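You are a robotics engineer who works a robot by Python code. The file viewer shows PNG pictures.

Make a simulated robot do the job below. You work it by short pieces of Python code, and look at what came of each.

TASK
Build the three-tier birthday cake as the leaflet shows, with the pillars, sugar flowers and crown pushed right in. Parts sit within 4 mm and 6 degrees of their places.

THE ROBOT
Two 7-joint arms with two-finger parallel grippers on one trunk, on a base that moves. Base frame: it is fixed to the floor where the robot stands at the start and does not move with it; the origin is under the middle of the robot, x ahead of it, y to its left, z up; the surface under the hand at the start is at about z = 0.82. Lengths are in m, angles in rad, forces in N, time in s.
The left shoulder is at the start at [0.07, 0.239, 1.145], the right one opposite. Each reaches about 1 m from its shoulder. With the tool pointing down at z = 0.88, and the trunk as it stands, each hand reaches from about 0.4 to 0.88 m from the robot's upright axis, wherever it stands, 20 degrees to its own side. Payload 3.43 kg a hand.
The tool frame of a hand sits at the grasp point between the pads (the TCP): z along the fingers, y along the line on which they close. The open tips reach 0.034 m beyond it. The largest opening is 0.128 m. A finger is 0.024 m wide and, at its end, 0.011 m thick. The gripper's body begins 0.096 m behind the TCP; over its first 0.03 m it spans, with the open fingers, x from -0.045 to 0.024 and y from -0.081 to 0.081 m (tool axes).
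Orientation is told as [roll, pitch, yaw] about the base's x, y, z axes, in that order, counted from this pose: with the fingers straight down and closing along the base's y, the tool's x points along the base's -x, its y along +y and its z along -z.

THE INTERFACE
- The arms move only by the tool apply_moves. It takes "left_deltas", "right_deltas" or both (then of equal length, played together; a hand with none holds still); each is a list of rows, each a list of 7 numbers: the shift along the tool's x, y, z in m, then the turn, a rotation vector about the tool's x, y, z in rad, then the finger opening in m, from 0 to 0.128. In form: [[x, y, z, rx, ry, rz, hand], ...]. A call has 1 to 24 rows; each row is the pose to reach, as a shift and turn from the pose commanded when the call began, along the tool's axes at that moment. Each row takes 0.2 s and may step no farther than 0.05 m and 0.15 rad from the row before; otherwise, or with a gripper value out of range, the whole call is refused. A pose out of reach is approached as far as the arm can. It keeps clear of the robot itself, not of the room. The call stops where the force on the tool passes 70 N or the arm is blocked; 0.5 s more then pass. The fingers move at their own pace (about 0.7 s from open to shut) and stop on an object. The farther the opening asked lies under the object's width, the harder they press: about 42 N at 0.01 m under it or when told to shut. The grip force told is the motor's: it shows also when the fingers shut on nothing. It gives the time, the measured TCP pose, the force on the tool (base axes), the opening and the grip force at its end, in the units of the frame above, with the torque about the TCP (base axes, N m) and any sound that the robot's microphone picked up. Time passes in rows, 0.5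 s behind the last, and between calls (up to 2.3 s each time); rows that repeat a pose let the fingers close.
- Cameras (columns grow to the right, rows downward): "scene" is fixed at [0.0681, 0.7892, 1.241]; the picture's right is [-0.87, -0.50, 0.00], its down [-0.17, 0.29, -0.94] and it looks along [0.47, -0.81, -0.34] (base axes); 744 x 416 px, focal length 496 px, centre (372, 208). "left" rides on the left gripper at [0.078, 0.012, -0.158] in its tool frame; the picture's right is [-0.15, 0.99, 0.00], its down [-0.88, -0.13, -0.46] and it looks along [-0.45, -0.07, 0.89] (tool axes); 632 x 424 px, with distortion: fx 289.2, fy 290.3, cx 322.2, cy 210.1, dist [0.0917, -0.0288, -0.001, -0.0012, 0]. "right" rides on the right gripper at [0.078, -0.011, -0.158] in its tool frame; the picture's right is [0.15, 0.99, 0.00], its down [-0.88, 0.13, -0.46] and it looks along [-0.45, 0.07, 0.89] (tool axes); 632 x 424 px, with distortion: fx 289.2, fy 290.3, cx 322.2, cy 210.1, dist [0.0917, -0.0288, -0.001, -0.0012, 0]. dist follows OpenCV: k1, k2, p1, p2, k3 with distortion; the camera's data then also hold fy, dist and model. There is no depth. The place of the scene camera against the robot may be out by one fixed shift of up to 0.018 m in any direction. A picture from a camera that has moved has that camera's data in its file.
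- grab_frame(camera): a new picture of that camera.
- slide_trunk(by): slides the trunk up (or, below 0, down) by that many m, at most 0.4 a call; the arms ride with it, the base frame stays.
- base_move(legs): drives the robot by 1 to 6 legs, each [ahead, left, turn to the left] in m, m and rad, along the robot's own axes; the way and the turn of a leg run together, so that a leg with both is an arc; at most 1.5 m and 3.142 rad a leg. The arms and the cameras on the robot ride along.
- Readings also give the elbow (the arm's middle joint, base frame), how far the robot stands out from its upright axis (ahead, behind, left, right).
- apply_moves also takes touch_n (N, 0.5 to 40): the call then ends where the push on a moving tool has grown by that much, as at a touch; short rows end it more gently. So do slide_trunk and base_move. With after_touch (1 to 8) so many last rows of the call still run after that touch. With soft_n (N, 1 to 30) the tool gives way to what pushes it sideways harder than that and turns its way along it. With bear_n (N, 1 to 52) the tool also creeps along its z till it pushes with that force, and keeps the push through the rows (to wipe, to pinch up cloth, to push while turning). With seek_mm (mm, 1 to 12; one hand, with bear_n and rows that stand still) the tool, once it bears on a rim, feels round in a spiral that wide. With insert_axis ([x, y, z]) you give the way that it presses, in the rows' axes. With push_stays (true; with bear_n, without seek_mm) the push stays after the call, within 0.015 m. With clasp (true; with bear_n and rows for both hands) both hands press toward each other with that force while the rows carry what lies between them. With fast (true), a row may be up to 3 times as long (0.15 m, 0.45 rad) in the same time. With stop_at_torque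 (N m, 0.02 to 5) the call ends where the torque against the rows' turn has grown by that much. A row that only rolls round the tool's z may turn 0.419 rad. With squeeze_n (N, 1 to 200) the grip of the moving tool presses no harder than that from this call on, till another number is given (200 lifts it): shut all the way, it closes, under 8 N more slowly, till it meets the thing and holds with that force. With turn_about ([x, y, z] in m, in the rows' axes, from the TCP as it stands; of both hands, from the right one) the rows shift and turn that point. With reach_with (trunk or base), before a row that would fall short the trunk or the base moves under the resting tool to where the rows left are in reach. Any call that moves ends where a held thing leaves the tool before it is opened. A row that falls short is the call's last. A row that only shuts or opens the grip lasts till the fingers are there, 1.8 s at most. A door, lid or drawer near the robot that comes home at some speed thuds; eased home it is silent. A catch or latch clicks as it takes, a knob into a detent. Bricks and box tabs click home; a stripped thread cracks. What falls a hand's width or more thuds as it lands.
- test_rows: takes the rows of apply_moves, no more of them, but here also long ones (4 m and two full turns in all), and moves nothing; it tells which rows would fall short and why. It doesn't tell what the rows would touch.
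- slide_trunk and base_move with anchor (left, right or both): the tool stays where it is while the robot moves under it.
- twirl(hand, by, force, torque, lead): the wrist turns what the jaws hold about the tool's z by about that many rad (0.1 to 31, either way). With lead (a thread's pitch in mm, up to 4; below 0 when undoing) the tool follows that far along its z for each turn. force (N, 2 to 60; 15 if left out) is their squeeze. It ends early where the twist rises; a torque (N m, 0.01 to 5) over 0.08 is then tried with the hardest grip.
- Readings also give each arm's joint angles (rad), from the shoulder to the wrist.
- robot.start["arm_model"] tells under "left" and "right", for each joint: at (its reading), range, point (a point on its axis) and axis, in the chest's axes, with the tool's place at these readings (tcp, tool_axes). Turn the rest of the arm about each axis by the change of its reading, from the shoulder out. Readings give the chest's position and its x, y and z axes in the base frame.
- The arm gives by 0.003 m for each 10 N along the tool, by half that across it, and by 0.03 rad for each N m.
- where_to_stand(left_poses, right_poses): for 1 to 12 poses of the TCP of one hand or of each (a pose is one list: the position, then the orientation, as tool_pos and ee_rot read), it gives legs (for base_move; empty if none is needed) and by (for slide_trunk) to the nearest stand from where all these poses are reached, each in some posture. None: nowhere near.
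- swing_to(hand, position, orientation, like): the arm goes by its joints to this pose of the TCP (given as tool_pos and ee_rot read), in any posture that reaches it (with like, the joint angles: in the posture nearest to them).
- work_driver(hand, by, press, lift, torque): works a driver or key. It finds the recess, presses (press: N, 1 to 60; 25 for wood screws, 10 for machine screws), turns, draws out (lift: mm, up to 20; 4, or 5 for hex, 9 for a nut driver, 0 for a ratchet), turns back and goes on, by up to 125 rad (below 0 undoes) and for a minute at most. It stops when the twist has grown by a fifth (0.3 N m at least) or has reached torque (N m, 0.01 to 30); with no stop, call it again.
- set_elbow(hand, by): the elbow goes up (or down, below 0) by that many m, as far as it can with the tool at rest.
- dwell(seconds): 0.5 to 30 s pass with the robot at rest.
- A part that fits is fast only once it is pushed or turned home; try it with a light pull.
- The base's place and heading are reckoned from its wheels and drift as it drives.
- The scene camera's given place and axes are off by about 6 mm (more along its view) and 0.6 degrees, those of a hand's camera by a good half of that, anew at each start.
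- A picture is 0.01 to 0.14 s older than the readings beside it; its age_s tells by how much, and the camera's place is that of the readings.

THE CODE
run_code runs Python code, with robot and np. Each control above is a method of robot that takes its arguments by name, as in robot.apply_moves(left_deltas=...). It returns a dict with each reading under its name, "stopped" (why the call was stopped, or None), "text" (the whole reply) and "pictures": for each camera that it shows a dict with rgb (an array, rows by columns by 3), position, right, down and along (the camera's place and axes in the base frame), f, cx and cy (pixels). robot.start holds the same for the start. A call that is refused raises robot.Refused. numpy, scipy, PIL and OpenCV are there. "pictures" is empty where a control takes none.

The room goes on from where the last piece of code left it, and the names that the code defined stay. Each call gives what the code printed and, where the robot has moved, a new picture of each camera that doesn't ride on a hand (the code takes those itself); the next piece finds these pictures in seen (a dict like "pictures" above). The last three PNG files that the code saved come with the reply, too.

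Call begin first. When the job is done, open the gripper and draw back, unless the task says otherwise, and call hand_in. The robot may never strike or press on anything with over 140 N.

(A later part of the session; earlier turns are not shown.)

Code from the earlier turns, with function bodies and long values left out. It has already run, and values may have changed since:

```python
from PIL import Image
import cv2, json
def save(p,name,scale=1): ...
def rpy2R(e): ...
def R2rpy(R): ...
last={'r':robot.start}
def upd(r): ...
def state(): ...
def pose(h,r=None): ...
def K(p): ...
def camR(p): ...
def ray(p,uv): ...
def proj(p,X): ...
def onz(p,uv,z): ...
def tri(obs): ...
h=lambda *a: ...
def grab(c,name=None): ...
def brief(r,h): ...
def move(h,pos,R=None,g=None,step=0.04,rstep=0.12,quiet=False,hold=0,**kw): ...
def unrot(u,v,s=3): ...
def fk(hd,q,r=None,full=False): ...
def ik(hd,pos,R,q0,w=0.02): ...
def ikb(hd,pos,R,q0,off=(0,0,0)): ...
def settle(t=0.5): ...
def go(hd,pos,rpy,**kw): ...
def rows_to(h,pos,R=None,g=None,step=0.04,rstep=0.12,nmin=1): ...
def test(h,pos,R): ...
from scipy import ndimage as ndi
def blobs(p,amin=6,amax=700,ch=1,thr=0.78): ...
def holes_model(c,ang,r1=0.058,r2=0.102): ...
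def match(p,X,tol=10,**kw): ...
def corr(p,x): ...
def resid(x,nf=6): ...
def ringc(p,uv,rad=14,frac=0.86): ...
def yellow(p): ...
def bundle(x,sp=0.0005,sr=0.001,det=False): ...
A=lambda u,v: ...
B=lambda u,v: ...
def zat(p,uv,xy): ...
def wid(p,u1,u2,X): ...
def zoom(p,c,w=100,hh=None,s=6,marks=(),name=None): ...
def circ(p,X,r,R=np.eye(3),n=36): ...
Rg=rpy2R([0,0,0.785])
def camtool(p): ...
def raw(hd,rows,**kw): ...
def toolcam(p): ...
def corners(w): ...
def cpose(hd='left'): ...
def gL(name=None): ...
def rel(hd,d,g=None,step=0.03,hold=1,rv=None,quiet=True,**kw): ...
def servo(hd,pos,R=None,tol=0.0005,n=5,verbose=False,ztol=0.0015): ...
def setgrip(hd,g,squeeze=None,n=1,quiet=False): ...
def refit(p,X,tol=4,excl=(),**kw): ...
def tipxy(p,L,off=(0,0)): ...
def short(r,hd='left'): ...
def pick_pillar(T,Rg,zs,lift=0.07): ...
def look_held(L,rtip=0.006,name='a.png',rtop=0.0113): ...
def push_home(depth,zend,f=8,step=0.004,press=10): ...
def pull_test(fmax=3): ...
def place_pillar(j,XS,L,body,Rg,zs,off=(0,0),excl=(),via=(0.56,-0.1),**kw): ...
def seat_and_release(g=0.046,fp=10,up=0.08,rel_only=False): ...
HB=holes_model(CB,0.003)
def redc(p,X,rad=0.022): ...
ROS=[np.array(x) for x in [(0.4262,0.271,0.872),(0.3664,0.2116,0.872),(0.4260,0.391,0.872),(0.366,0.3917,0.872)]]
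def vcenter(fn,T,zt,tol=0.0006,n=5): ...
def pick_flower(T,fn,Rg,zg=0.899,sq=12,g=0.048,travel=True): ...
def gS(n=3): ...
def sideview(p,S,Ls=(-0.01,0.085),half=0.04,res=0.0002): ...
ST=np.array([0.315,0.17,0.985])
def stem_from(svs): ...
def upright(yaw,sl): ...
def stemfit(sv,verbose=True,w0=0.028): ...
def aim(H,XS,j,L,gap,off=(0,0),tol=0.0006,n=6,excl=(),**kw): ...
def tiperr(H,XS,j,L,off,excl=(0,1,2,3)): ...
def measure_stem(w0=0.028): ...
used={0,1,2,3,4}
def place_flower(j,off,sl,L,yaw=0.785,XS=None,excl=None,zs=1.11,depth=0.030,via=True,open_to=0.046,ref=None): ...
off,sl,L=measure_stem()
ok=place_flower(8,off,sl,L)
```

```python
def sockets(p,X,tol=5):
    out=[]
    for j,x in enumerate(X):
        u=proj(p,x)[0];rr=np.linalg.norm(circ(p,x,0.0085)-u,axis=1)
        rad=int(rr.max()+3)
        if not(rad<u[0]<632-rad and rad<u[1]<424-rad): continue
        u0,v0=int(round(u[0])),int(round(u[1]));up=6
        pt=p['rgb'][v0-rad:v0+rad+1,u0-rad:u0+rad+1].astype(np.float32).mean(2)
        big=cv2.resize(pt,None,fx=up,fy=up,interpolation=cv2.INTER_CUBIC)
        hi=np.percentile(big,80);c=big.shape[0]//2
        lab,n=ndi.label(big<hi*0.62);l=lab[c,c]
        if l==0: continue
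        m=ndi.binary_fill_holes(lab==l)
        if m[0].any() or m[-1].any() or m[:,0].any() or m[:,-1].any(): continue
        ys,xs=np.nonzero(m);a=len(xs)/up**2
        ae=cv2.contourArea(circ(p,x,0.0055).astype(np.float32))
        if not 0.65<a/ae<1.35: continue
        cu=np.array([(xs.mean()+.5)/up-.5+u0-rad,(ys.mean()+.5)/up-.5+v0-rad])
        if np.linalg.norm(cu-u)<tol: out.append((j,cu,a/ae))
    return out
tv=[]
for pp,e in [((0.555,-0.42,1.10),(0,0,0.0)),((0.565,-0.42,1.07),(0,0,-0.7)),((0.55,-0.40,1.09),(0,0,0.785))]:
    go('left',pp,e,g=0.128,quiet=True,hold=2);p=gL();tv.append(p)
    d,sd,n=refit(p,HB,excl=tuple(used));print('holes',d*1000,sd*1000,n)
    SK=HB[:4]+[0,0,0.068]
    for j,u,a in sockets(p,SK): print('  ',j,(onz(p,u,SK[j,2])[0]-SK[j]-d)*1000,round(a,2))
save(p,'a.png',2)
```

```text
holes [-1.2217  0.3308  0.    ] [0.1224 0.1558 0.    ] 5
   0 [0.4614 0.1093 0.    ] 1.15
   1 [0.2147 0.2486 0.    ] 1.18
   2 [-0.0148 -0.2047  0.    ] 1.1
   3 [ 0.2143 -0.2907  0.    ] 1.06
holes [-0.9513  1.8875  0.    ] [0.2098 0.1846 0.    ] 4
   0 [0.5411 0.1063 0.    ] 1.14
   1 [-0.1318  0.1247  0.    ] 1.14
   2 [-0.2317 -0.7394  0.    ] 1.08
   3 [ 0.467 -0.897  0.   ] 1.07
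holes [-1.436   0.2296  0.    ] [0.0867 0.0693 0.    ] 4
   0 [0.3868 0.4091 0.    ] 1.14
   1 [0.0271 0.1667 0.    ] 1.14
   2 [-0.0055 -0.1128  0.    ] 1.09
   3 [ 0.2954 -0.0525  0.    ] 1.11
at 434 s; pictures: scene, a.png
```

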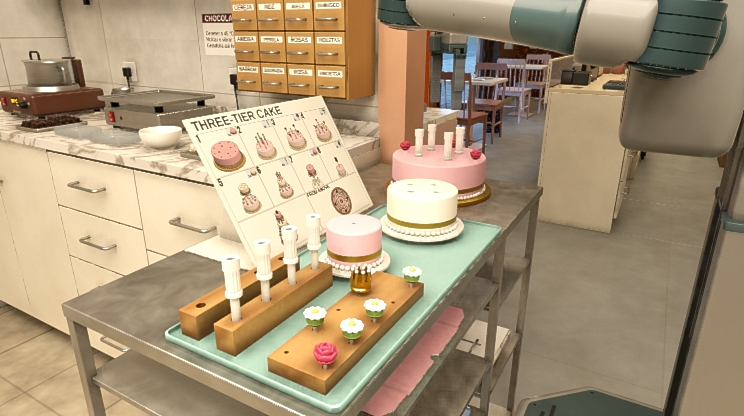

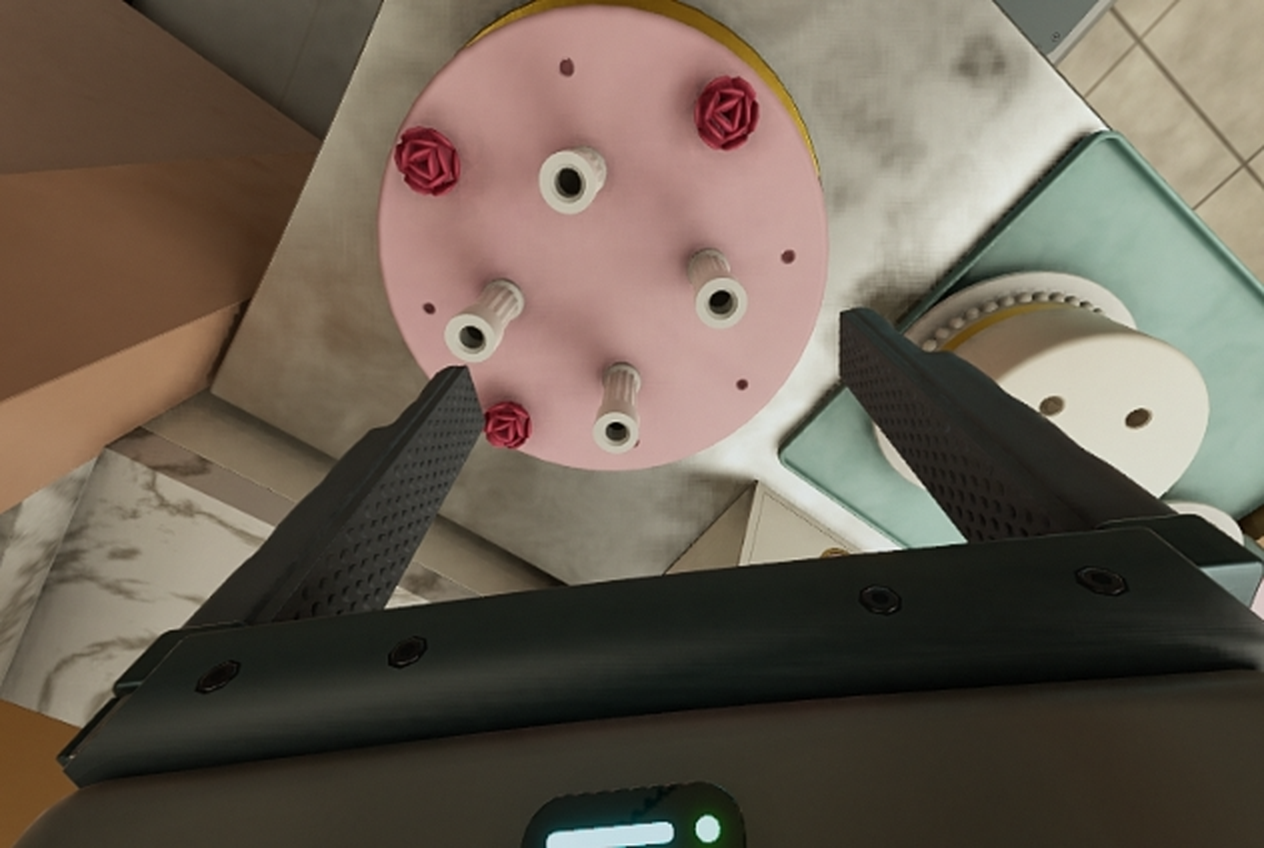

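```python
CB=np.array([0.5663,-0.4193,0.923]);HB=holes_model(CB,0.003);SK=HB[:4]+[0.0002,-0.0001,0.069]
EXTRA={'SK':SK}
def refit(p,X,tol=4.5,excl=(),**kw):
    m=match(p,X,tol,**kw);d=[onz(p,u,X[j,2])[0]-X[j] for j,u,a in m if j not in excl]
    S_=EXTRA['SK']
    if S_ is not None: d+=[onz(p,u,S_[j,2])[0]-S_[j] for j,u,a in sockets(p,S_,6)]
    if not d: return np.zeros(3),np.zeros(3),0
    d=np.array(d);return np.median(d,0),d.std(0),len(d)
p=pick_flower(ROS[3],redc,Rg,zg=0.894)
off,sl,L=measure_stem()
assert np.linalg.norm(off)<0.005 and 0.063<L<0.076
ok=place_flower(6,off,sl,L);print(ok)
if ok: used.add(6)
```

```text
centre err (tool) [-0.7513  0.8405  6.1461] 918
  centre err (tool) [-0.9667 -0.0564  1.0551] 960
  centre err (tool) [ 0.4228  0.0369 -1.8236] 1408
  centre err (tool) [0.321  0.126  0.0207] 1390
  z 0.8945 F [0.2, -0.6, 0.4] T [0.02, 0.0, 0.01] w 0.0283 None []
 gf 11.9
  z 0.9400 F [-0.8, 0.5, 0.6] T [-0.01, -0.04, 0.0] w 0.0283 None []
  fc 0.0026 width 0.0262 (0.0257) L 0.0654 tip -0.0005 slope -0.002
  fc 0.0006 width 0.0525 (0.0512) L 0.0692 tip -0.0004 slope -0.016
 off [-0.0005 -0.0003] slope [-0.0026 -0.0161] L 0.06730000000000022
  aim err [ 1.3738  1.3462 13.7438] shift [ 0.2374 -1.3507  0.    ] 6
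  aim err [-0.0687  1.0744 -0.0555] shift [ 0.1074 -1.1198  0.    ] 6
  aim err [-0.0741  1.0733 13.9445] shift [ 0.1127 -1.1187  0.    ] 5
  aim err [ 0.3125 -1.0845  1.0943] shift [-0.9989 -0.8444  0.    ] 5
  aim err [ 0.3062 -0.8256  1.1956] shift [-0.9834 -0.9088  0.    ] 5
  aim err [ 0.4781  0.0361 -0.6805] shift [ 0.1493 -0.5369  0.    ] 5
  z 0.9803 F [0.7, -1.0, -0.9] T [-0.11, 0.0, -0.03] w 0.0283 stopped in row 11 (left hand): the force on the tool changed by as much as was asked; the commanded pose now lies on the row's line, as far along as the tool got []
  tip [ 0.4871  0.6848 -9.1237] 5
  z 0.9620 F [0.2, -0.1, 0.6] T [0.01, 0.03, 0.0] w 0.0283 stopped in row 13 (left hand): the force on the tool changed by as much as was asked; the commanded pose now lies on the row's line, as far along as the tool got ['heard: snap']
  tip [  0.9857   0.4069 -28.2144] 4
  press z 0.9621 [-0.3, -0.4, 4.2] None
  z 0.9620 F [0.3, -1.5, 4.7] T [-0.08, 0.02, -0.04] w 0.0283 None []
  z 0.9621 F [-1.0, -0.1, 0.3] T [-0.03, 0.01, 0.0] w 0.0462 None []
  z 1.0697 F [0.5, 0.3, 0.4] T [0.02, -0.01, -0.01] w 0.0462 None []
True
at 481 s; pictures: scene, b.png, a.png
```

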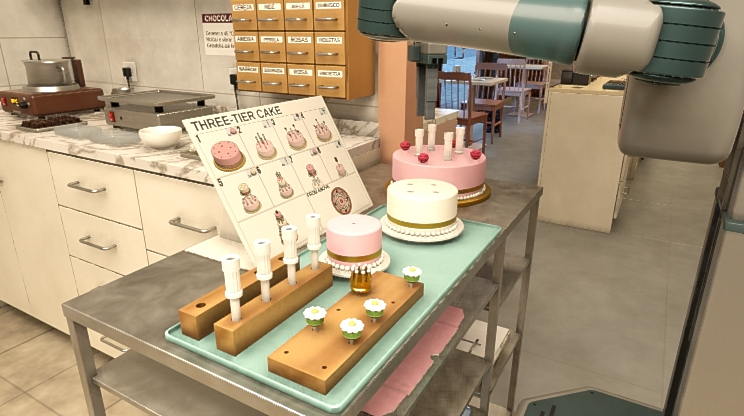

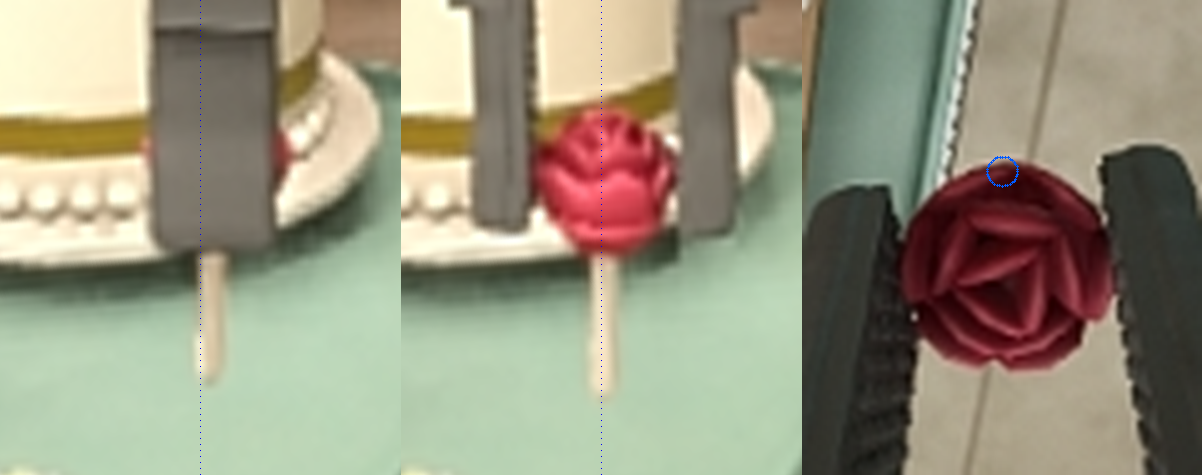

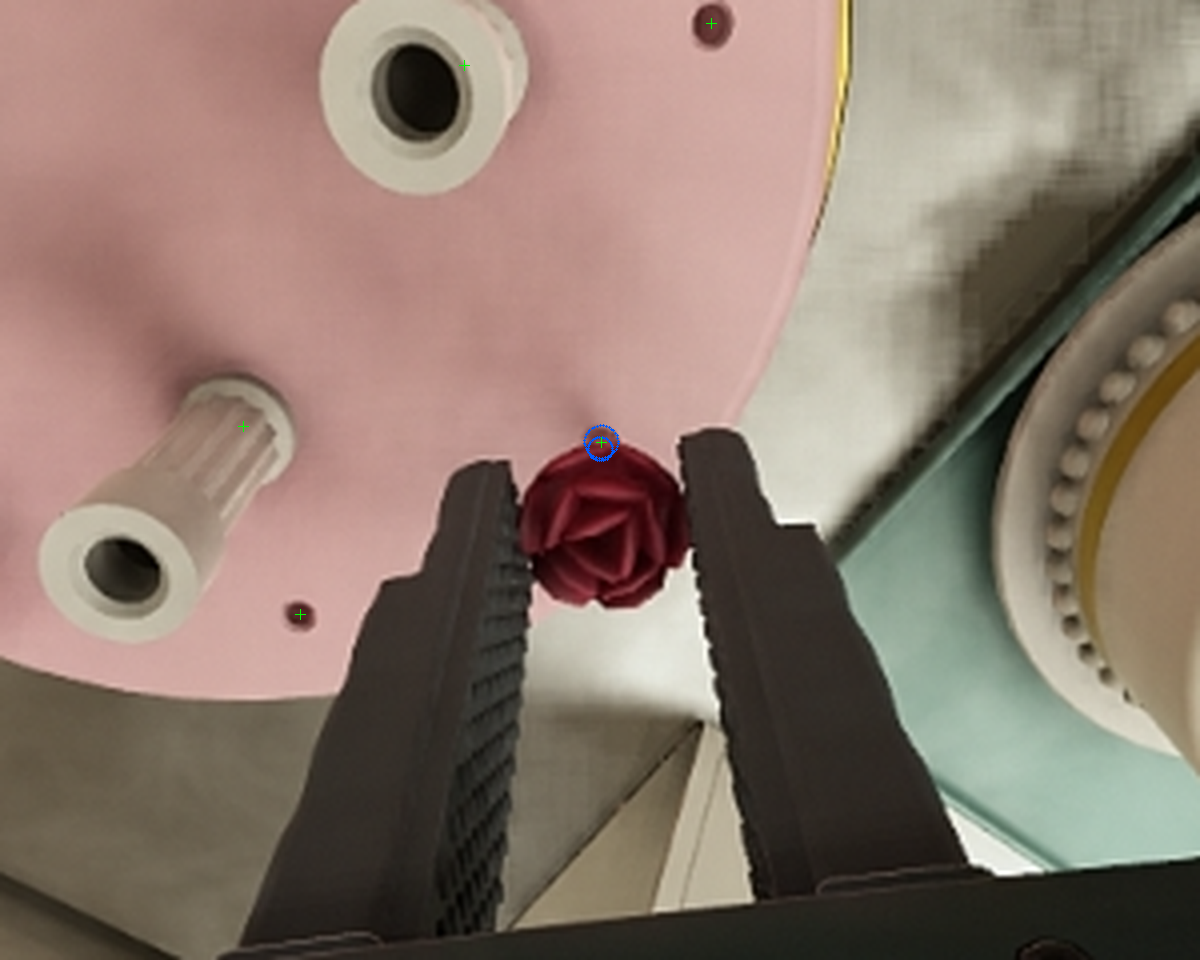

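```python
def yelc(p,X):
    c=proj(p,X)[0];rad=16;u0,v0=int(c[0]),int(c[1]);up=4
    im=cv2.resize(p['rgb'][v0-rad:v0+rad+1,u0-rad:u0+rad+1],None,fx=up,fy=up,interpolation=cv2.INTER_CUBIC).astype(float)
    m=(im[...,2]<0.55*im[...,0])&(im[...,1]>0.65*im[...,0])&(im[...,0]>60)
    lab,n=ndi.label(ndi.binary_fill_holes(m));best=None
    for l in range(1,n+1):
        ys,xs=np.nonzero(lab==l)
        if len(xs)<40*16: continue
        u=np.array([(xs.mean()+.5)/up-.5+u0-rad,(ys.mean()+.5)/up-.5+v0-rad]);d=np.linalg.norm(u-c)
        if best is None or d<best[0]: best=(d,u,len(xs)/16)
    return best[1],best[2]
DAI=[np.array(x) for x in [(0.3669,0.1517,0.877),(0.3663,0.2716,0.877),(0.3661,0.3317,0.877),(0.4262,0.3308,0.877)]]
p=pick_flower(DAI[0],yelc,Rg,zg=0.894,g=0.050)
off,sl,L=measure_stem(w0=last['r']['left_width'])
```

```text
centre err (tool) [-1.4472  2.3689  6.9908] 115.0625
  centre err (tool) [ 0.2952 -1.1559 -1.8294] 123.4375
  centre err (tool) [-0.4347  0.281   0.1064] 119.8125
  centre err (tool) [ 0.0615 -0.2999  0.275 ] 176.4375
  z 0.8947 F [0.4, -0.4, 0.0] T [-0.01, -0.03, 0.03] w 0.0285 None []
 gf 8.8
  z 0.9382 F [-0.5, -0.3, 0.2] T [-0.03, 0.0, -0.04] w 0.0285 None []
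  fc 0.0017 width 0.0258 (0.0254) L 0.0682 tip -0.0031 slope 0.023
  fc 0.0020 width 0.0529 (0.0518) L 0.0706 tip -0.0010 slope -0.024
 off [-0.0031 -0.0008] slope [ 0.0226 -0.0257] L 0.06940000000000021
at 503 s; pictures: scene, a.png, b.png
```

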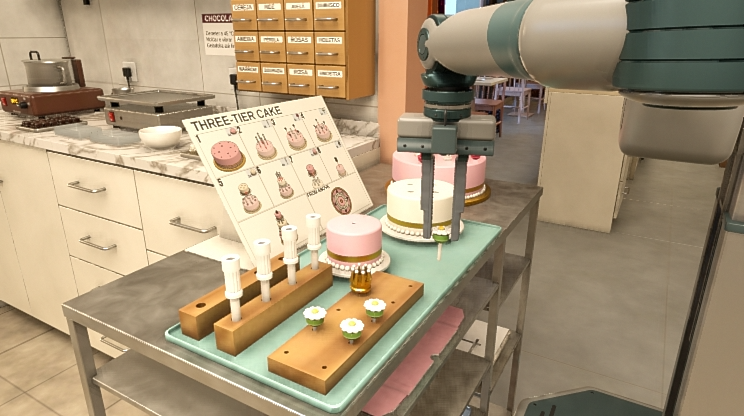

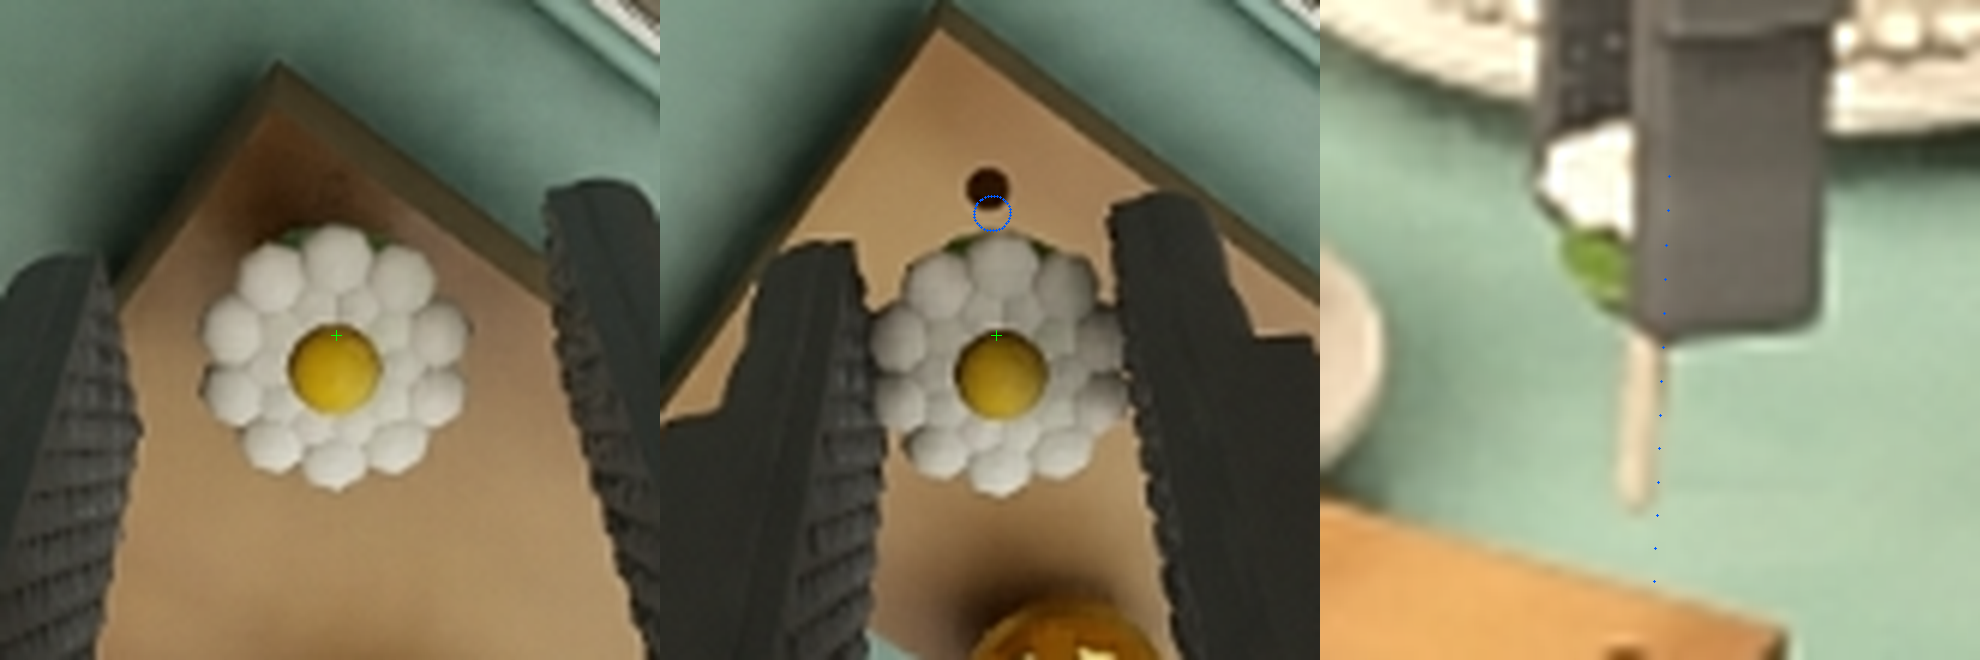

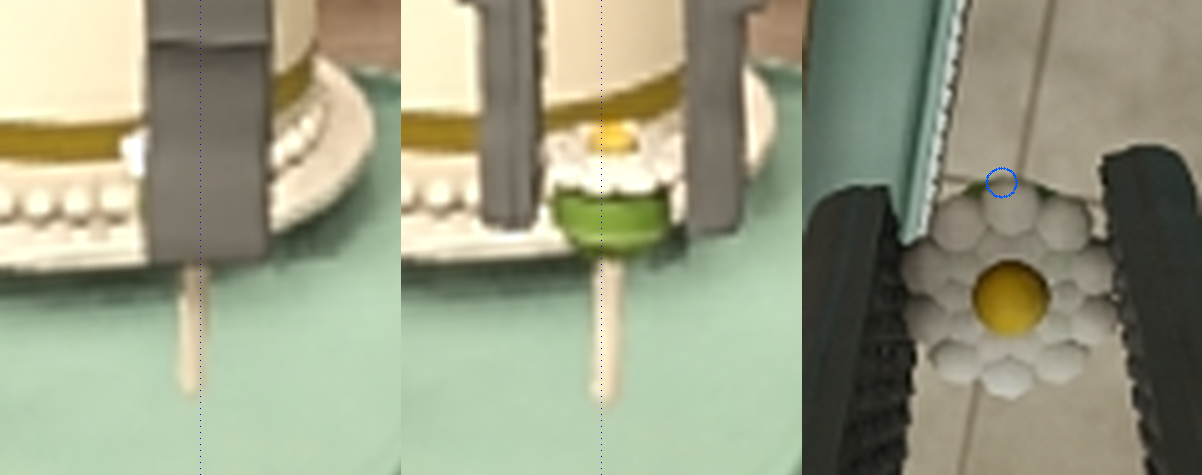

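```python
ok=place_flower(5,off,sl*0.5,L);print(ok)
if ok: used.add(5)
```

```text
aim err [ 2.217   0.9475 10.587 ] shift [ 0.2085 -1.1446  0.    ] 4
  aim err [-0.8741  0.2562  0.3586] shift [-1.5907 -1.5509  0.    ] 4
  aim err [-0.752   0.3101 14.3586] shift [-1.7129 -1.6048  0.    ] 3
  aim err [0.4108 0.1094 1.7149] shift [-0.309  -0.5113  0.    ] 2
  z 0.9810 F [0.2, 0.3, -0.8] T [0.0, 0.02, -0.03] w 0.0285 None []
  tip [  0.592    0.7874 -11.7759] 1
  z 0.9624 F [2.3, -2.5, 0.9] T [-0.12, -0.09, -0.04] w 0.0285 stopped in row 13 (left hand): the force on the tool changed by as much as was asked; the commanded pose now lies on the row's line, as far along as the tool got ['heard: snap']
  tip [  1.831    0.8016 -29.6714] 1
  press z 0.9624 [3.1, -0.7, 5.2] None
  z 0.9623 F [4.8, -1.6, 3.3] T [-0.14, -0.16, -0.1] w 0.0285 None []
  z 0.9617 F [-0.2, 0.4, 0.0] T [0.0, 0.04, -0.03] w 0.0466 None []
  z 1.0701 F [-0.2, 1.0, -0.2] T [0.01, -0.02, -0.03] w 0.0466 None []
True
at 525 s; pictures: scene, a.png
```

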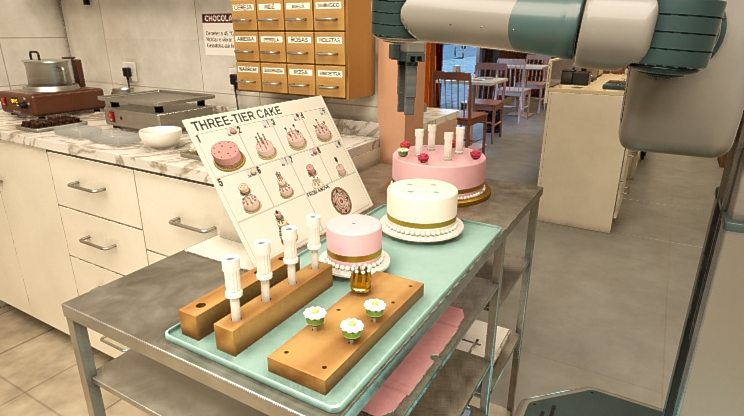

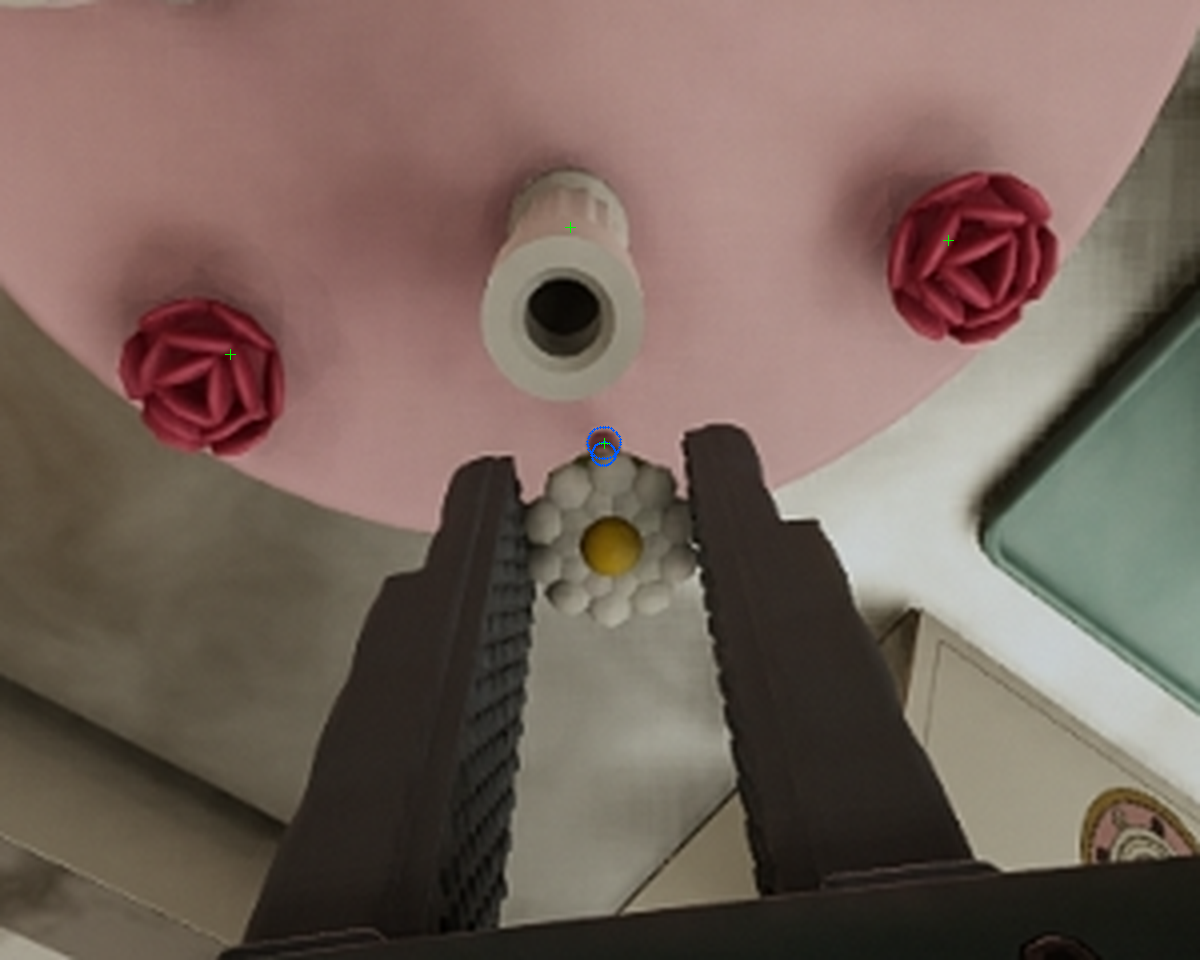

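```python
BIAS={}
def shifts(p,X,excl=()):
    out={}
    for j,u,a in match(p,X,4.5):
        if j not in excl: out['h%d'%j]=onz(p,u,X[j,2])[0]-X[j]
    S_=EXTRA['SK']
    if S_ is not None:
        for j,u,a in sockets(p,S_,6): out['s%d'%j]=onz(p,u,S_[j,2])[0]-S_[j]
    for j in EXTRA.get('roses',()):
        x=HB[j]+[0,0,0.012];uv=circ(p,x,0.016)
        if uv[:,1].min()<2 or uv[:,0].min()<2 or uv[:,0].max()>630 or uv[:,1].max()>260: continue
        try: u,a=redc(p,x,0.02)
        except Exception: continue
        ae=cv2.contourArea(circ(p,x,0.0146).astype(np.float32))
        if a>0 and 0.9<a/ae<1.25: out['r%d'%j]=onz(p,u,x[2])[0]-x
    return out
def refit(p,X,tol=4.5,excl=(),**kw):
    s=shifts(p,X,excl)
    d=[v-BIAS.get(k,0) for k,v in s.items() if k[0]!='r' or k in BIAS]
    if not d: return np.zeros(3),np.zeros(3),0
    d=np.array(d);return np.median(d,0),d.std(0),len(d)
EXTRA['roses']=(4,6,8,10)
def place_flower(j,off,sl,L,yaw=0.785,XS=None,excl=None,zs=1.11,depth=0.030,via=True,open_to=0.046,ref=None):
    XS=HB if XS is None else XS;excl=tuple(used) if excl is None else excl
    H=XS[j];Ru=upright(yaw,sl*0.7);BIAS.clear()
    if via:
        go('left',[0.36,0.10,1.10],upright(0.785,sl*0.7),quiet=True)
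        go('left',[0.52,-0.2,zs],Ru,quiet=True)
    t0=H-Ru@np.r_[off,L]
    go('left',[t0[0],t0[1],zs],Ru,quiet=True)
    go('left',t0+[0,0,0.03],Ru,quiet=True,hold=2)
    p,d=aim(H,XS,j,L,0.018,off,excl=excl,n=1,tol=0.001)
    s=shifts(p,XS,excl);print({k:np.round(v[:2]*1000,1) for k,v in s.items()})
    if 'h%d'%j in s:
        for k in s: BIAS[k]=s[k]-s['h%d'%j]
    p,d=aim(H,XS,j,L,0.004,off,excl=excl+(j,),n=5,tol=0.0006)
    c=proj(p,H)[0];zoom(p,c+[0,10],300,240,4,[circ(p,H+d,0.0035),circ(p,tipxy(p,L,off),0.0025)]+list(proj(p,XS+d)),'a.png')
    for k in range(4):
        e,n=tiperr(H,XS,j,L,off,excl)
        r=rel('left',[0,0,-0.011-e[2]],step=0.0015,touch_n=3);short(r)
        e,n=tiperr(H,XS,j,L,off,excl);print('  tip',e*1000,n)
        if e[2]<-0.007: break
        if np.linalg.norm(e[:2])<0.0005: print('blocked though centred');return False
        rel('left',[-e[0]*0.8,-e[1]*0.8,0.0005],hold=2)
    else: return False
    r=rel('left',[0,0,-depth-0.007-e[2]],step=0.002,touch_n=7);short(r)
    e,n=tiperr(H,XS,j,L,off,excl);print('  tip',e*1000,n)
    if r.get('heard') and 'snap' in r['heard']:
        seat_and_release(g=open_to,fp=3,up=0.11);return True
    return False
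for T in DAI: T[2]=0.873
p=pick_flower(DAI[1],yelc,Rg,zg=0.894,g=0.050)
off,sl,L=measure_stem(w0=last['r']['left_width'])
assert np.linalg.norm(off)<0.005 and 0.063<L<0.076
ok=place_flower(9,off,sl*0.5,L);print(ok)
if ok: used.add(9)
```

```text
centre err (tool) [-0.3475 -2.5517  4.6474] 113.75
  centre err (tool) [-1.7987 -0.1259  3.0096] 119.25
  centre err (tool) [ 0.6248 -0.329  -1.0255] 123.9375
  centre err (tool) [ 1.2265  0.8565 -0.8482] 182.5625
  centre err (tool) [ 0.2403 -0.2107 -0.8015] 180.75
  z 0.8938 F [0.0, 0.0, 0.2] T [0.02, -0.01, -0.01] w 0.0284 None []
 gf 8.9
  z 0.9377 F [-0.5, -1.4, 0.6] T [0.05, -0.03, 0.02] w 0.0284 None []
  fc 0.0013 width 0.0261 (0.0254) L 0.0666 tip -0.0007 slope -0.037
  fc 0.0006 width 0.0525 (0.0516) L 0.0672 tip -0.0006 slope -0.006
 off [-0.0007 -0.0006] slope [-0.0375 -0.0037] L 0.06690000000000021
  aim err [ 0.9178  0.5109 13.6836] shift [ 0.292  -1.5195  0.    ] 4
  aim err [ 0.036  -2.6248  0.9967] shift [ 1.6041 -0.2323  0.    ] 2
{'h7': array([ 1.8, -0.2]), 's2': array([ 1.5, -0.3]), 'r8': array([1.6, 0.1]), 'r10': array([ 3.3, -2.4])}
  aim err [ 0.0464 -2.63   14.9967] shift [ 1.5937 -0.2271  0.    ] 2
  aim err [ 1.3002  0.314  -0.5619] shift [-0.111   0.8966  0.    ] 2
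  aim err [-0.2015 -0.0594  0.2166] shift [-0.1363  1.5923  0.    ] 3
  z 0.9894 F [0.0, -2.5, -0.8] T [-0.14, -0.06, -0.03] w 0.0284 stopped in row 6 (left hand): the force on the tool changed by as much as was asked; the commanded pose now lies on the row's line, as far along as the tool got []
  tip [-0.1729  1.1643 -0.5192] 3
  z 0.9786 F [1.7, -0.6, 1.3] T [-0.1, -0.09, 0.02] w 0.0284 None []
  tip [  0.3114   0.6832 -12.2411] 1
  z 0.9616 F [2.7, -1.7, 1.3] T [-0.1, -0.11, -0.01] w 0.0284 stopped in row 12 (left hand): the force on the tool changed by as much as was asked; the commanded pose now lies on the row's line, as far along as the tool got ['heard: snap']
  tip [  1.5787  -0.2188 -27.3258] 0
  press z 0.9625 [5.9, -5.2, 6.5] None
  z 0.9616 F [5.3, -4.1, 5.4] T [-0.21, -0.18, -0.05] w 0.0284 None []
  z 0.9617 F [0.8, 0.0, -0.4] T [-0.05, 0.0, 0.02] w 0.0464 None []
  z 1.0706 F [-0.4, -0.6, -0.7] T [0.0, 0.01, -0.01] w 0.0464 None []
True
at 573 s; pictures: scene, b.png, a.png
```

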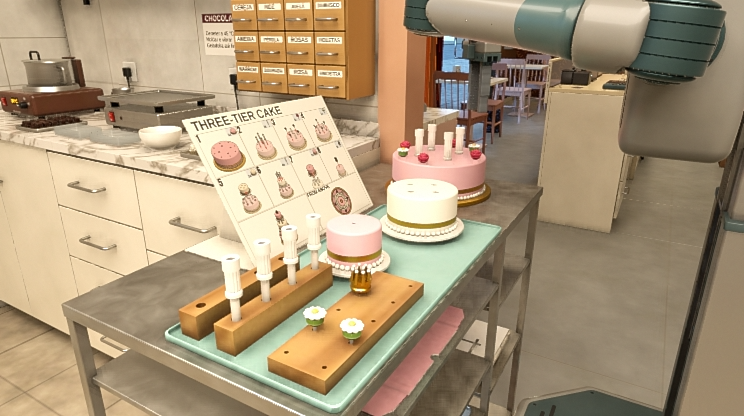

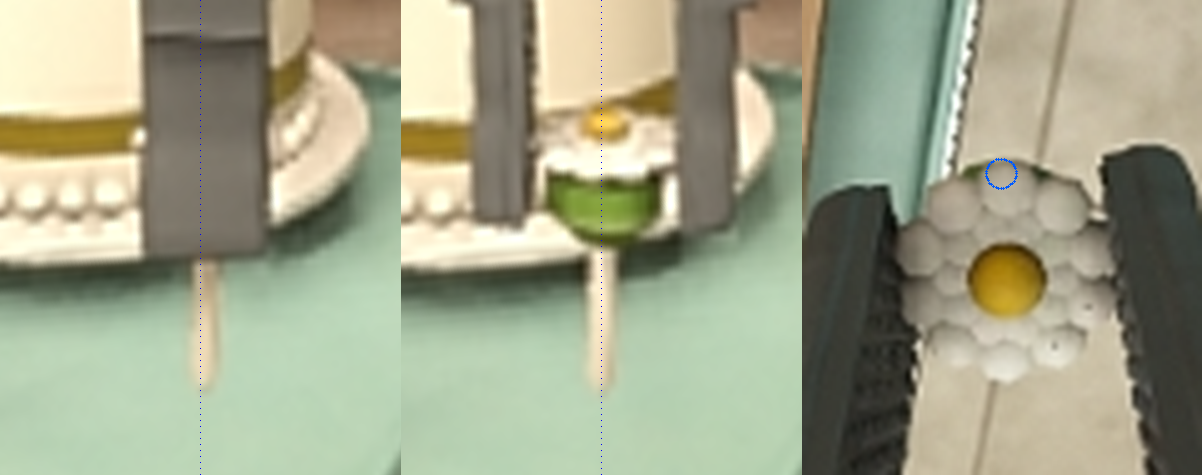

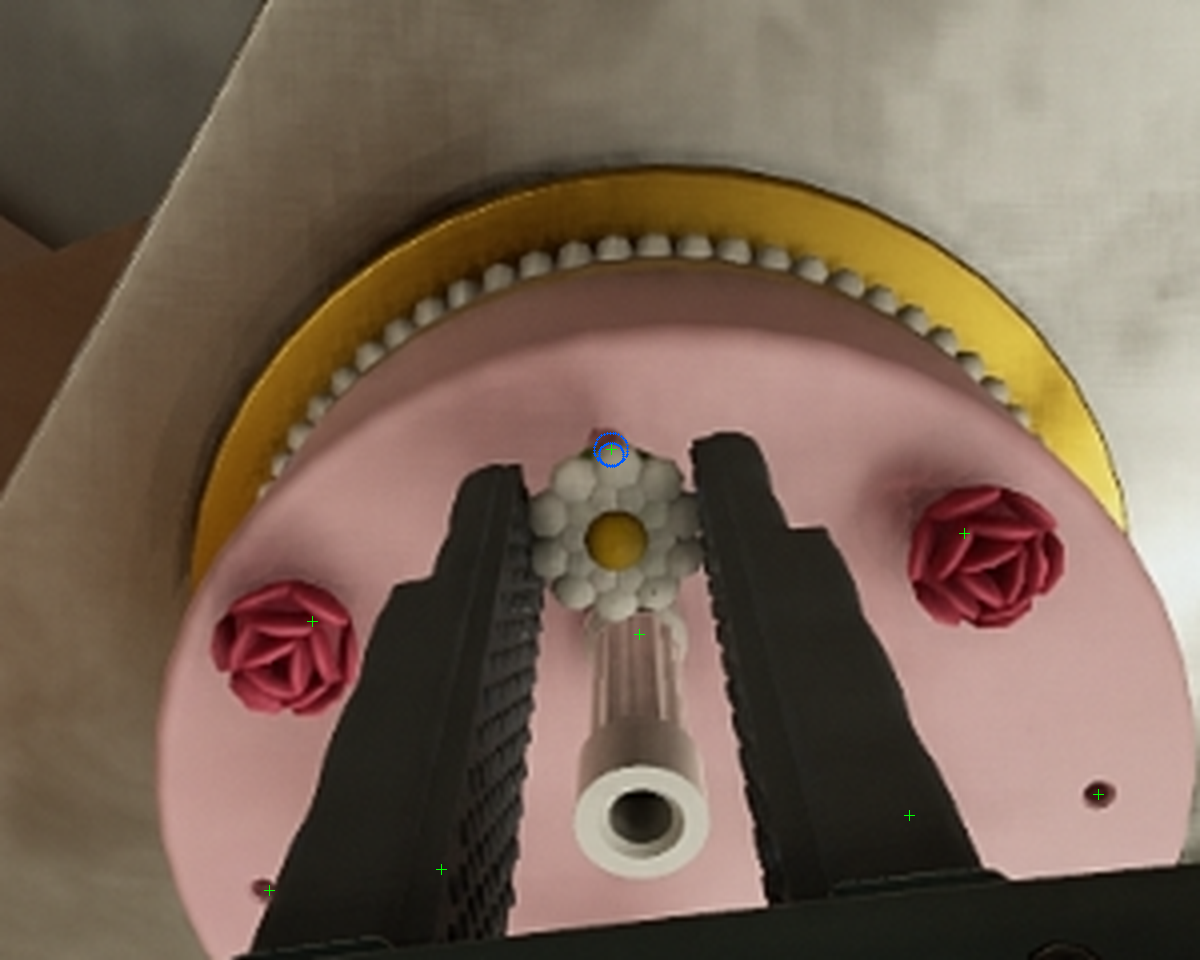

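```python
def place_flower(j,off,sl,L,yaw=0.785,XS=None,excl=None,zs=1.11,depth=0.030,via=True,open_to=0.046,ref=None):
    XS=HB if XS is None else XS;excl=tuple(used) if excl is None else excl
    H=XS[j];Ru=upright(yaw,sl*0.7);BIAS.clear()
    if via:
        go('left',[0.36,0.10,1.10],upright(0.785,sl*0.7),quiet=True)
        go('left',[0.52,-0.2,zs],Ru,quiet=True)
    t0=H-Ru@np.r_[off,L]
    go('left',[t0[0],t0[1],zs],Ru,quiet=True)
    go('left',t0+[0,0,0.035],Ru,quiet=True,hold=2)
    p,d=aim(H,XS,j,L,0.026,off,excl=excl,n=2,tol=0.001)
    s=shifts(p,XS,excl);print({k:np.round(v[:2]*1000,1) for k,v in s.items()})
    if 'h%d'%j in s:
        for k in s: BIAS[k]=s[k]-s['h%d'%j]
    p,d=aim(H,XS,j,L,0.004,off,excl=excl+(j,),n=5,tol=0.0006)
    c=proj(p,H)[0];zoom(p,c+[0,10],300,240,4,[circ(p,H+d,0.0035),circ(p,tipxy(p,L,off),0.0025)]+list(proj(p,XS+d)),'a.png')
    for k in range(4):
        e,n=tiperr(H,XS,j,L,off,excl)
        r=rel('left',[0,0,-0.011-e[2]],step=0.0015,touch_n=3);short(r)
        e,n=tiperr(H,XS,j,L,off,excl);print('  tip',e*1000,n)
        if e[2]<-0.007: break
        if np.linalg.norm(e[:2])<0.0005: print('blocked though centred');return False
        rel('left',[-e[0]*0.8,-e[1]*0.8,0.0005],hold=2)
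    else: return False
    r=rel('left',[0,0,-depth-0.007-e[2]],step=0.002,touch_n=7);short(r)
    e,n=tiperr(H,XS,j,L,off,excl);print('  tip',e*1000,n)
    if r.get('heard') and 'snap' in r['heard']:
        seat_and_release(g=open_to,fp=2,up=0.11);return True
    return False
for yaw in (-0.785,-0.6):
    for j in (7,11): print(j,yaw,ik('left',HB[j]+[0,0,0.04],rpy2R([0,0,yaw]),np.array(last['r']['left_joint angles'])))
p=pick_flower(DAI[2],yelc,Rg,zg=0.894,g=0.050)
off,sl,L=measure_stem(w0=last['r']['left_width'])
assert np.linalg.norm(off)<0.005 and 0.063<L<0.076
ok=place_flower(11,off,sl*0.5,L,yaw=-0.7);print(ok)
if ok: used.add(11)
```

```text
7 -0.785 (array([ 1.5619,  0.1757, -1.6357,  1.851 , -1.5978,  1.5062, -2.2545]), np.float64(0.00039962204614341925))
11 -0.785 (array([ 1.546 , -0.2646, -1.6177,  0.8968, -1.563 ,  1.5212, -2.7692]), np.float64(0.0009323854227625374))
7 -0.6 (array([ 1.5607,  0.1758, -1.6343,  1.8511, -1.5986,  1.5077, -2.0696]), np.float64(0.0003514726625838369))
11 -0.6 (array([ 1.5461, -0.2646, -1.6179,  0.8968, -1.5628,  1.5211, -2.5843]), np.float64(0.0008697221824980724))
  centre err (tool) [-2.6278  0.4445  6.7814] 113.1875
  centre err (tool) [ 0.6704  0.2365 -0.0363] 123.0
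  centre err (tool) [-0.6363 -1.1518 -0.5897] 178.375
  centre err (tool) [-0.4213 -0.6069  0.0379] 179.4375
  centre err (tool) [-0.0283  0.6728 -1.498 ] 178.875
  centre err (tool) [-0.1292  0.6733 -1.5123] 180.6875
  centre err (tool) [-0.0178  0.1929  1.7777] 177.75
  centre err (tool) [0.1223 0.4725 0.261 ] 179.125
  z 0.8943 F [0.6, 0.4, -0.1] T [0.02, 0.0, 0.01] w 0.0284 None []
 gf 8.4
  z 0.9387 F [0.5, 0.0, 0.4] T [0.01, -0.02, 0.01] w 0.0284 None []
  fc 0.0010 width 0.0261 (0.0253) L 0.0674 tip -0.0010 slope 0.017
  fc 0.0006 width 0.0530 (0.0516) L 0.0688 tip -0.0002 slope -0.010
 off [-0.001  -0.0002] slope [ 0.0164 -0.011 ] L 0.06810000000000022
  aim err [ 1.1554 -1.7293 11.4346] shift [-0.5134  0.4531  0.    ] 2
  aim err [ 0.5204 -0.4804 -1.6135] shift [0.6848 1.1583 0.    ] 2
{'h11': array([0.8, 0.8]), 's3': array([0.5, 1.5]), 'r4': array([2. , 0.7]), 'r10': array([ 0.2, -0.6])}
  aim err [ 0.3617 -0.1697 20.3865] shift [0.8435 0.8476 0.    ] 3
  aim err [ 0.4635  0.3504 -0.4867] shift [-0.2356  1.4356  0.    ] 3
  z 0.9807 F [-0.2, -2.2, 1.4] T [-0.09, 0.01, -0.03] w 0.0284 None []
  tip [-0.0788  0.2472 -9.8692] 3
  z 0.9654 F [-1.2, -2.5, -1.2] T [-0.08, 0.08, -0.03] w 0.0284 stopped in row 11 (left hand): the force on the tool changed by as much as was asked; the commanded pose now lies on the row's line, as far along as the tool got []
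  tip [  0.4427  -0.6479 -26.572 ] 3
False
at 615 s; pictures: scene, b.png, a.png
```

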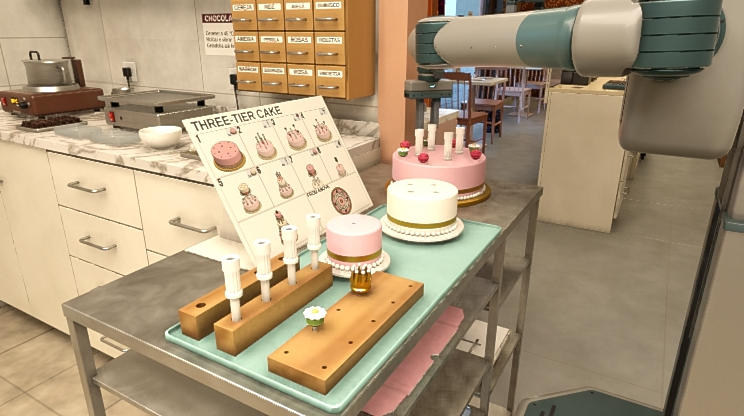

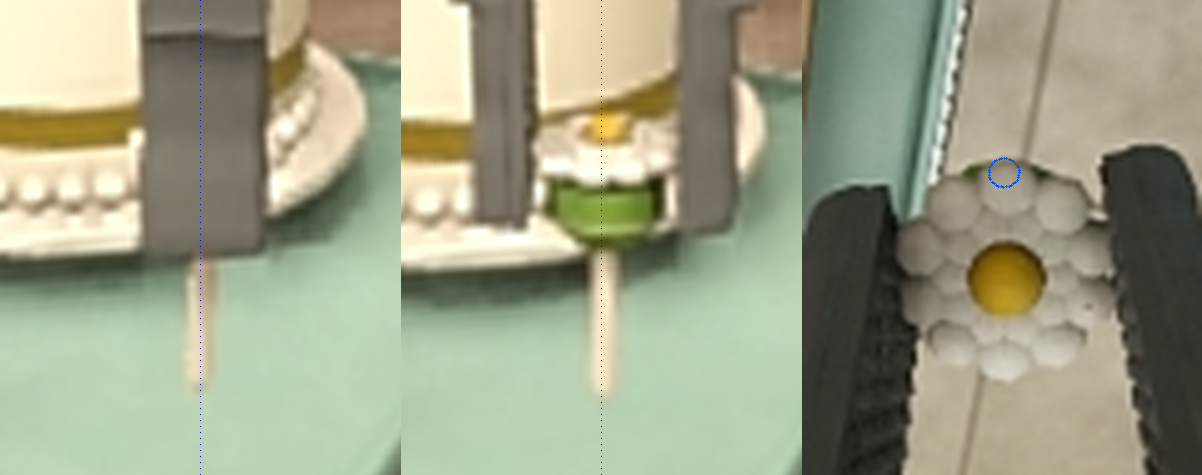

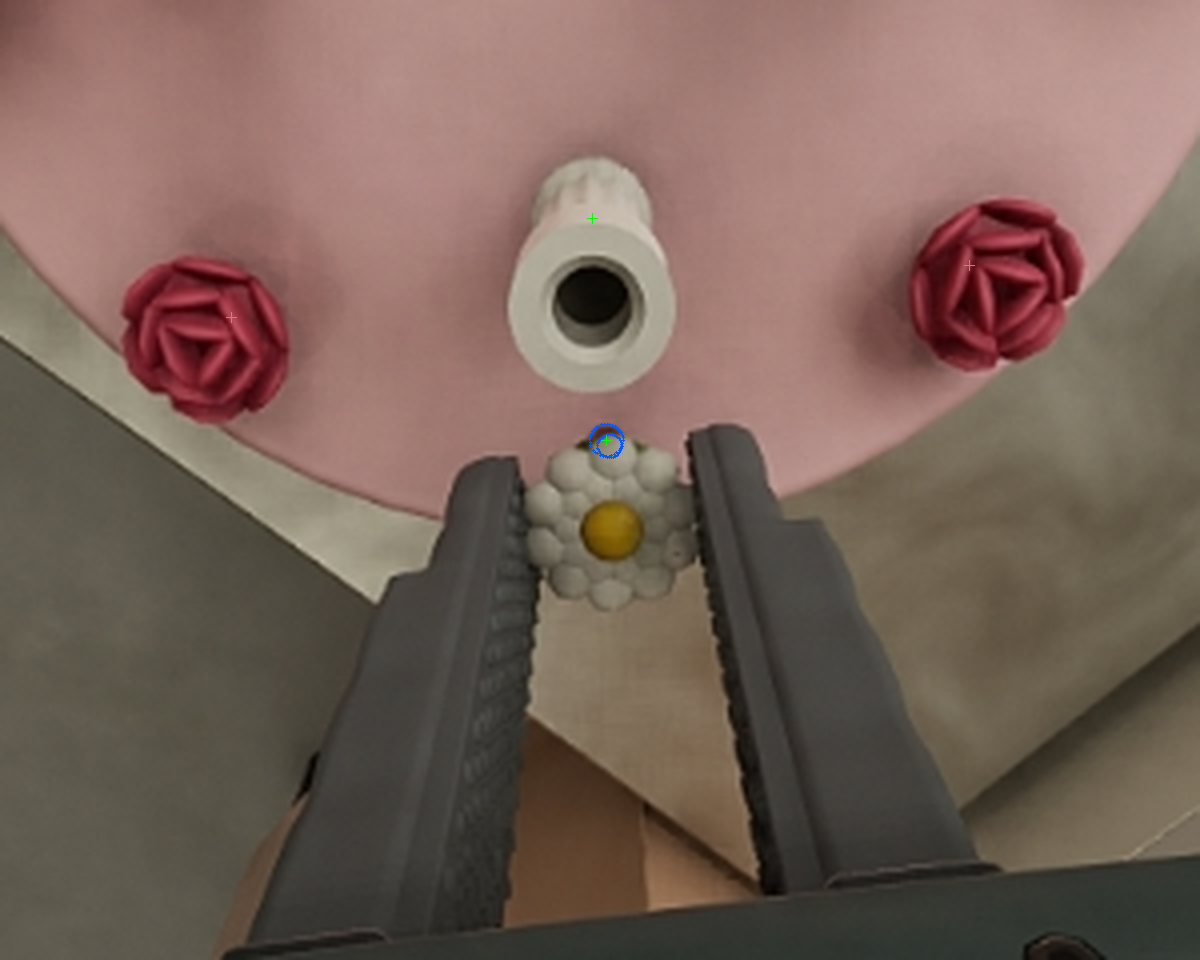

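```python
def push_until_snap(n=8,fmax=14):
    for i in range(n):
        r=rel('left',[0,0,-0.0015],step=0.00075,hold=3)
        print('  z %.4f'%cpose()[0][2],r['left_ft_force'],r.get('heard'))
        if r.get('heard') and 'snap' in r['heard']: return True
        if r['left_ft_force'][2]>fmax: break
    return False
ok=push_until_snap()
if ok: seat_and_release(fp=2,up=0.11);used.add(11)
```

```text
z 0.9654 [1.8, -4.0, 0.9] None
  z 0.9656 [1.4, -2.4, 3.6] None
  z 0.9631 [1.9, -3.9, 5.0] None
  z 0.9634 [1.4, -3.9, 7.7] snap
  press z 0.9619 [3.5, -4.5, 7.6] None
  z 0.9629 F [3.5, -4.8, 7.9] T [-0.2, -0.09, 0.0] w 0.028 None []
  z 0.9626 F [0.3, 0.7, 0.6] T [0.03, 0.02, 0.02] w 0.0464 None []
  z 1.0681 F [0.5, 0.8, -0.3] T [0.02, -0.02, 0.02] w 0.0464 None []
at 625 s; pictures: scene
```

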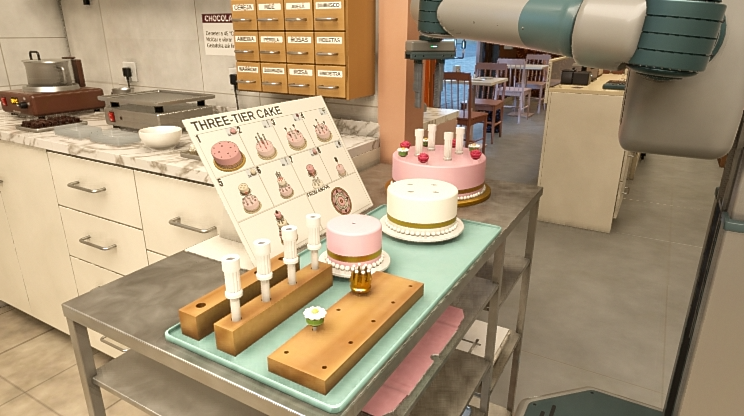

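```python
go('left',[0.55,-0.3,1.10],(0,0,0),quiet=True)
p=pick_flower(DAI[3],yelc,Rg,zg=0.894,g=0.050)
off,sl,L=measure_stem(w0=last['r']['left_width'])
assert np.linalg.norm(off)<0.005 and 0.063<L<0.076
ok=place_flower(7,off,sl*0.5,L,yaw=-0.7);print(ok)
if ok: used.add(7)
```

```text
centre err (tool) [-1.6444 -0.691   3.0925] 117.75
  centre err (tool) [-0.265  -0.1116  0.9317] 120.875
  centre err (tool) [-1.3531  0.0108 -0.1639] 178.875
  centre err (tool) [-0.1779 -0.5193 -0.6562] 178.8125
  z 0.8941 F [-0.3, -0.5, 0.4] T [0.02, -0.02, 0.01] w 0.0283 None []
 gf 9.4
  z 0.9391 F [0.0, 0.2, 1.3] T [-0.02, -0.02, 0.01] w 0.0283 None []
  fc 0.0011 width 0.0265 (0.0256) L 0.0662 tip -0.0018 slope -0.060
  fc 0.0021 width 0.0528 (0.0516) L 0.0670 tip -0.0005 slope -0.019
 off [-0.0019 -0.0004] slope [-0.0604 -0.0152] L 0.06660000000000021
  aim err [-0.1526  0.753   9.1961] shift [0.2343 0.3905 0.    ] 2
  aim err [-0.2     0.4427  0.0712] shift [0.0761 1.7148 0.    ] 2
{'h7': array([0.1, 1.9]), 's1': array([0. , 1.5]), 'r6': array([2.1, 1.3]), 'r8': array([ 0.1, -0.4])}
  aim err [-0.253   0.2578 22.0712] shift [0.1291 1.8997 0.    ] 3
  aim err [ 0.4577 -0.3049 -0.6411] shift [-0.0475  1.6238  0.    ] 3
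  z 0.9781 F [-0.4, 0.2, 0.2] T [0.02, 0.03, -0.05] w 0.0283 None []
  tip [  0.7873  -0.8549 -10.9472] 3
  z 0.9625 F [-1.2, 0.3, 0.5] T [0.05, 0.06, -0.05] w 0.0283 stopped in row 13 (left hand): the force on the tool changed by as much as was asked; the commanded pose now lies on the row's line, as far along as the tool got ['heard: snap']
  tip [  1.2258  -1.6507 -29.0454] 2
  press z 0.9606 [-1.3, 0.8, 5.5] None
  z 0.9624 F [-1.2, -1.1, 5.1] T [0.02, 0.07, -0.03] w 0.0283 None []
  z 0.9625 F [-0.7, 0.7, 1.2] T [0.02, -0.01, 0.02] w 0.0467 None []
  z 1.0702 F [-0.2, 0.3, 0.3] T [0.01, 0.0, 0.0] w 0.0467 None []
True
at 672 s; pictures: scene, b.png, a.png
```

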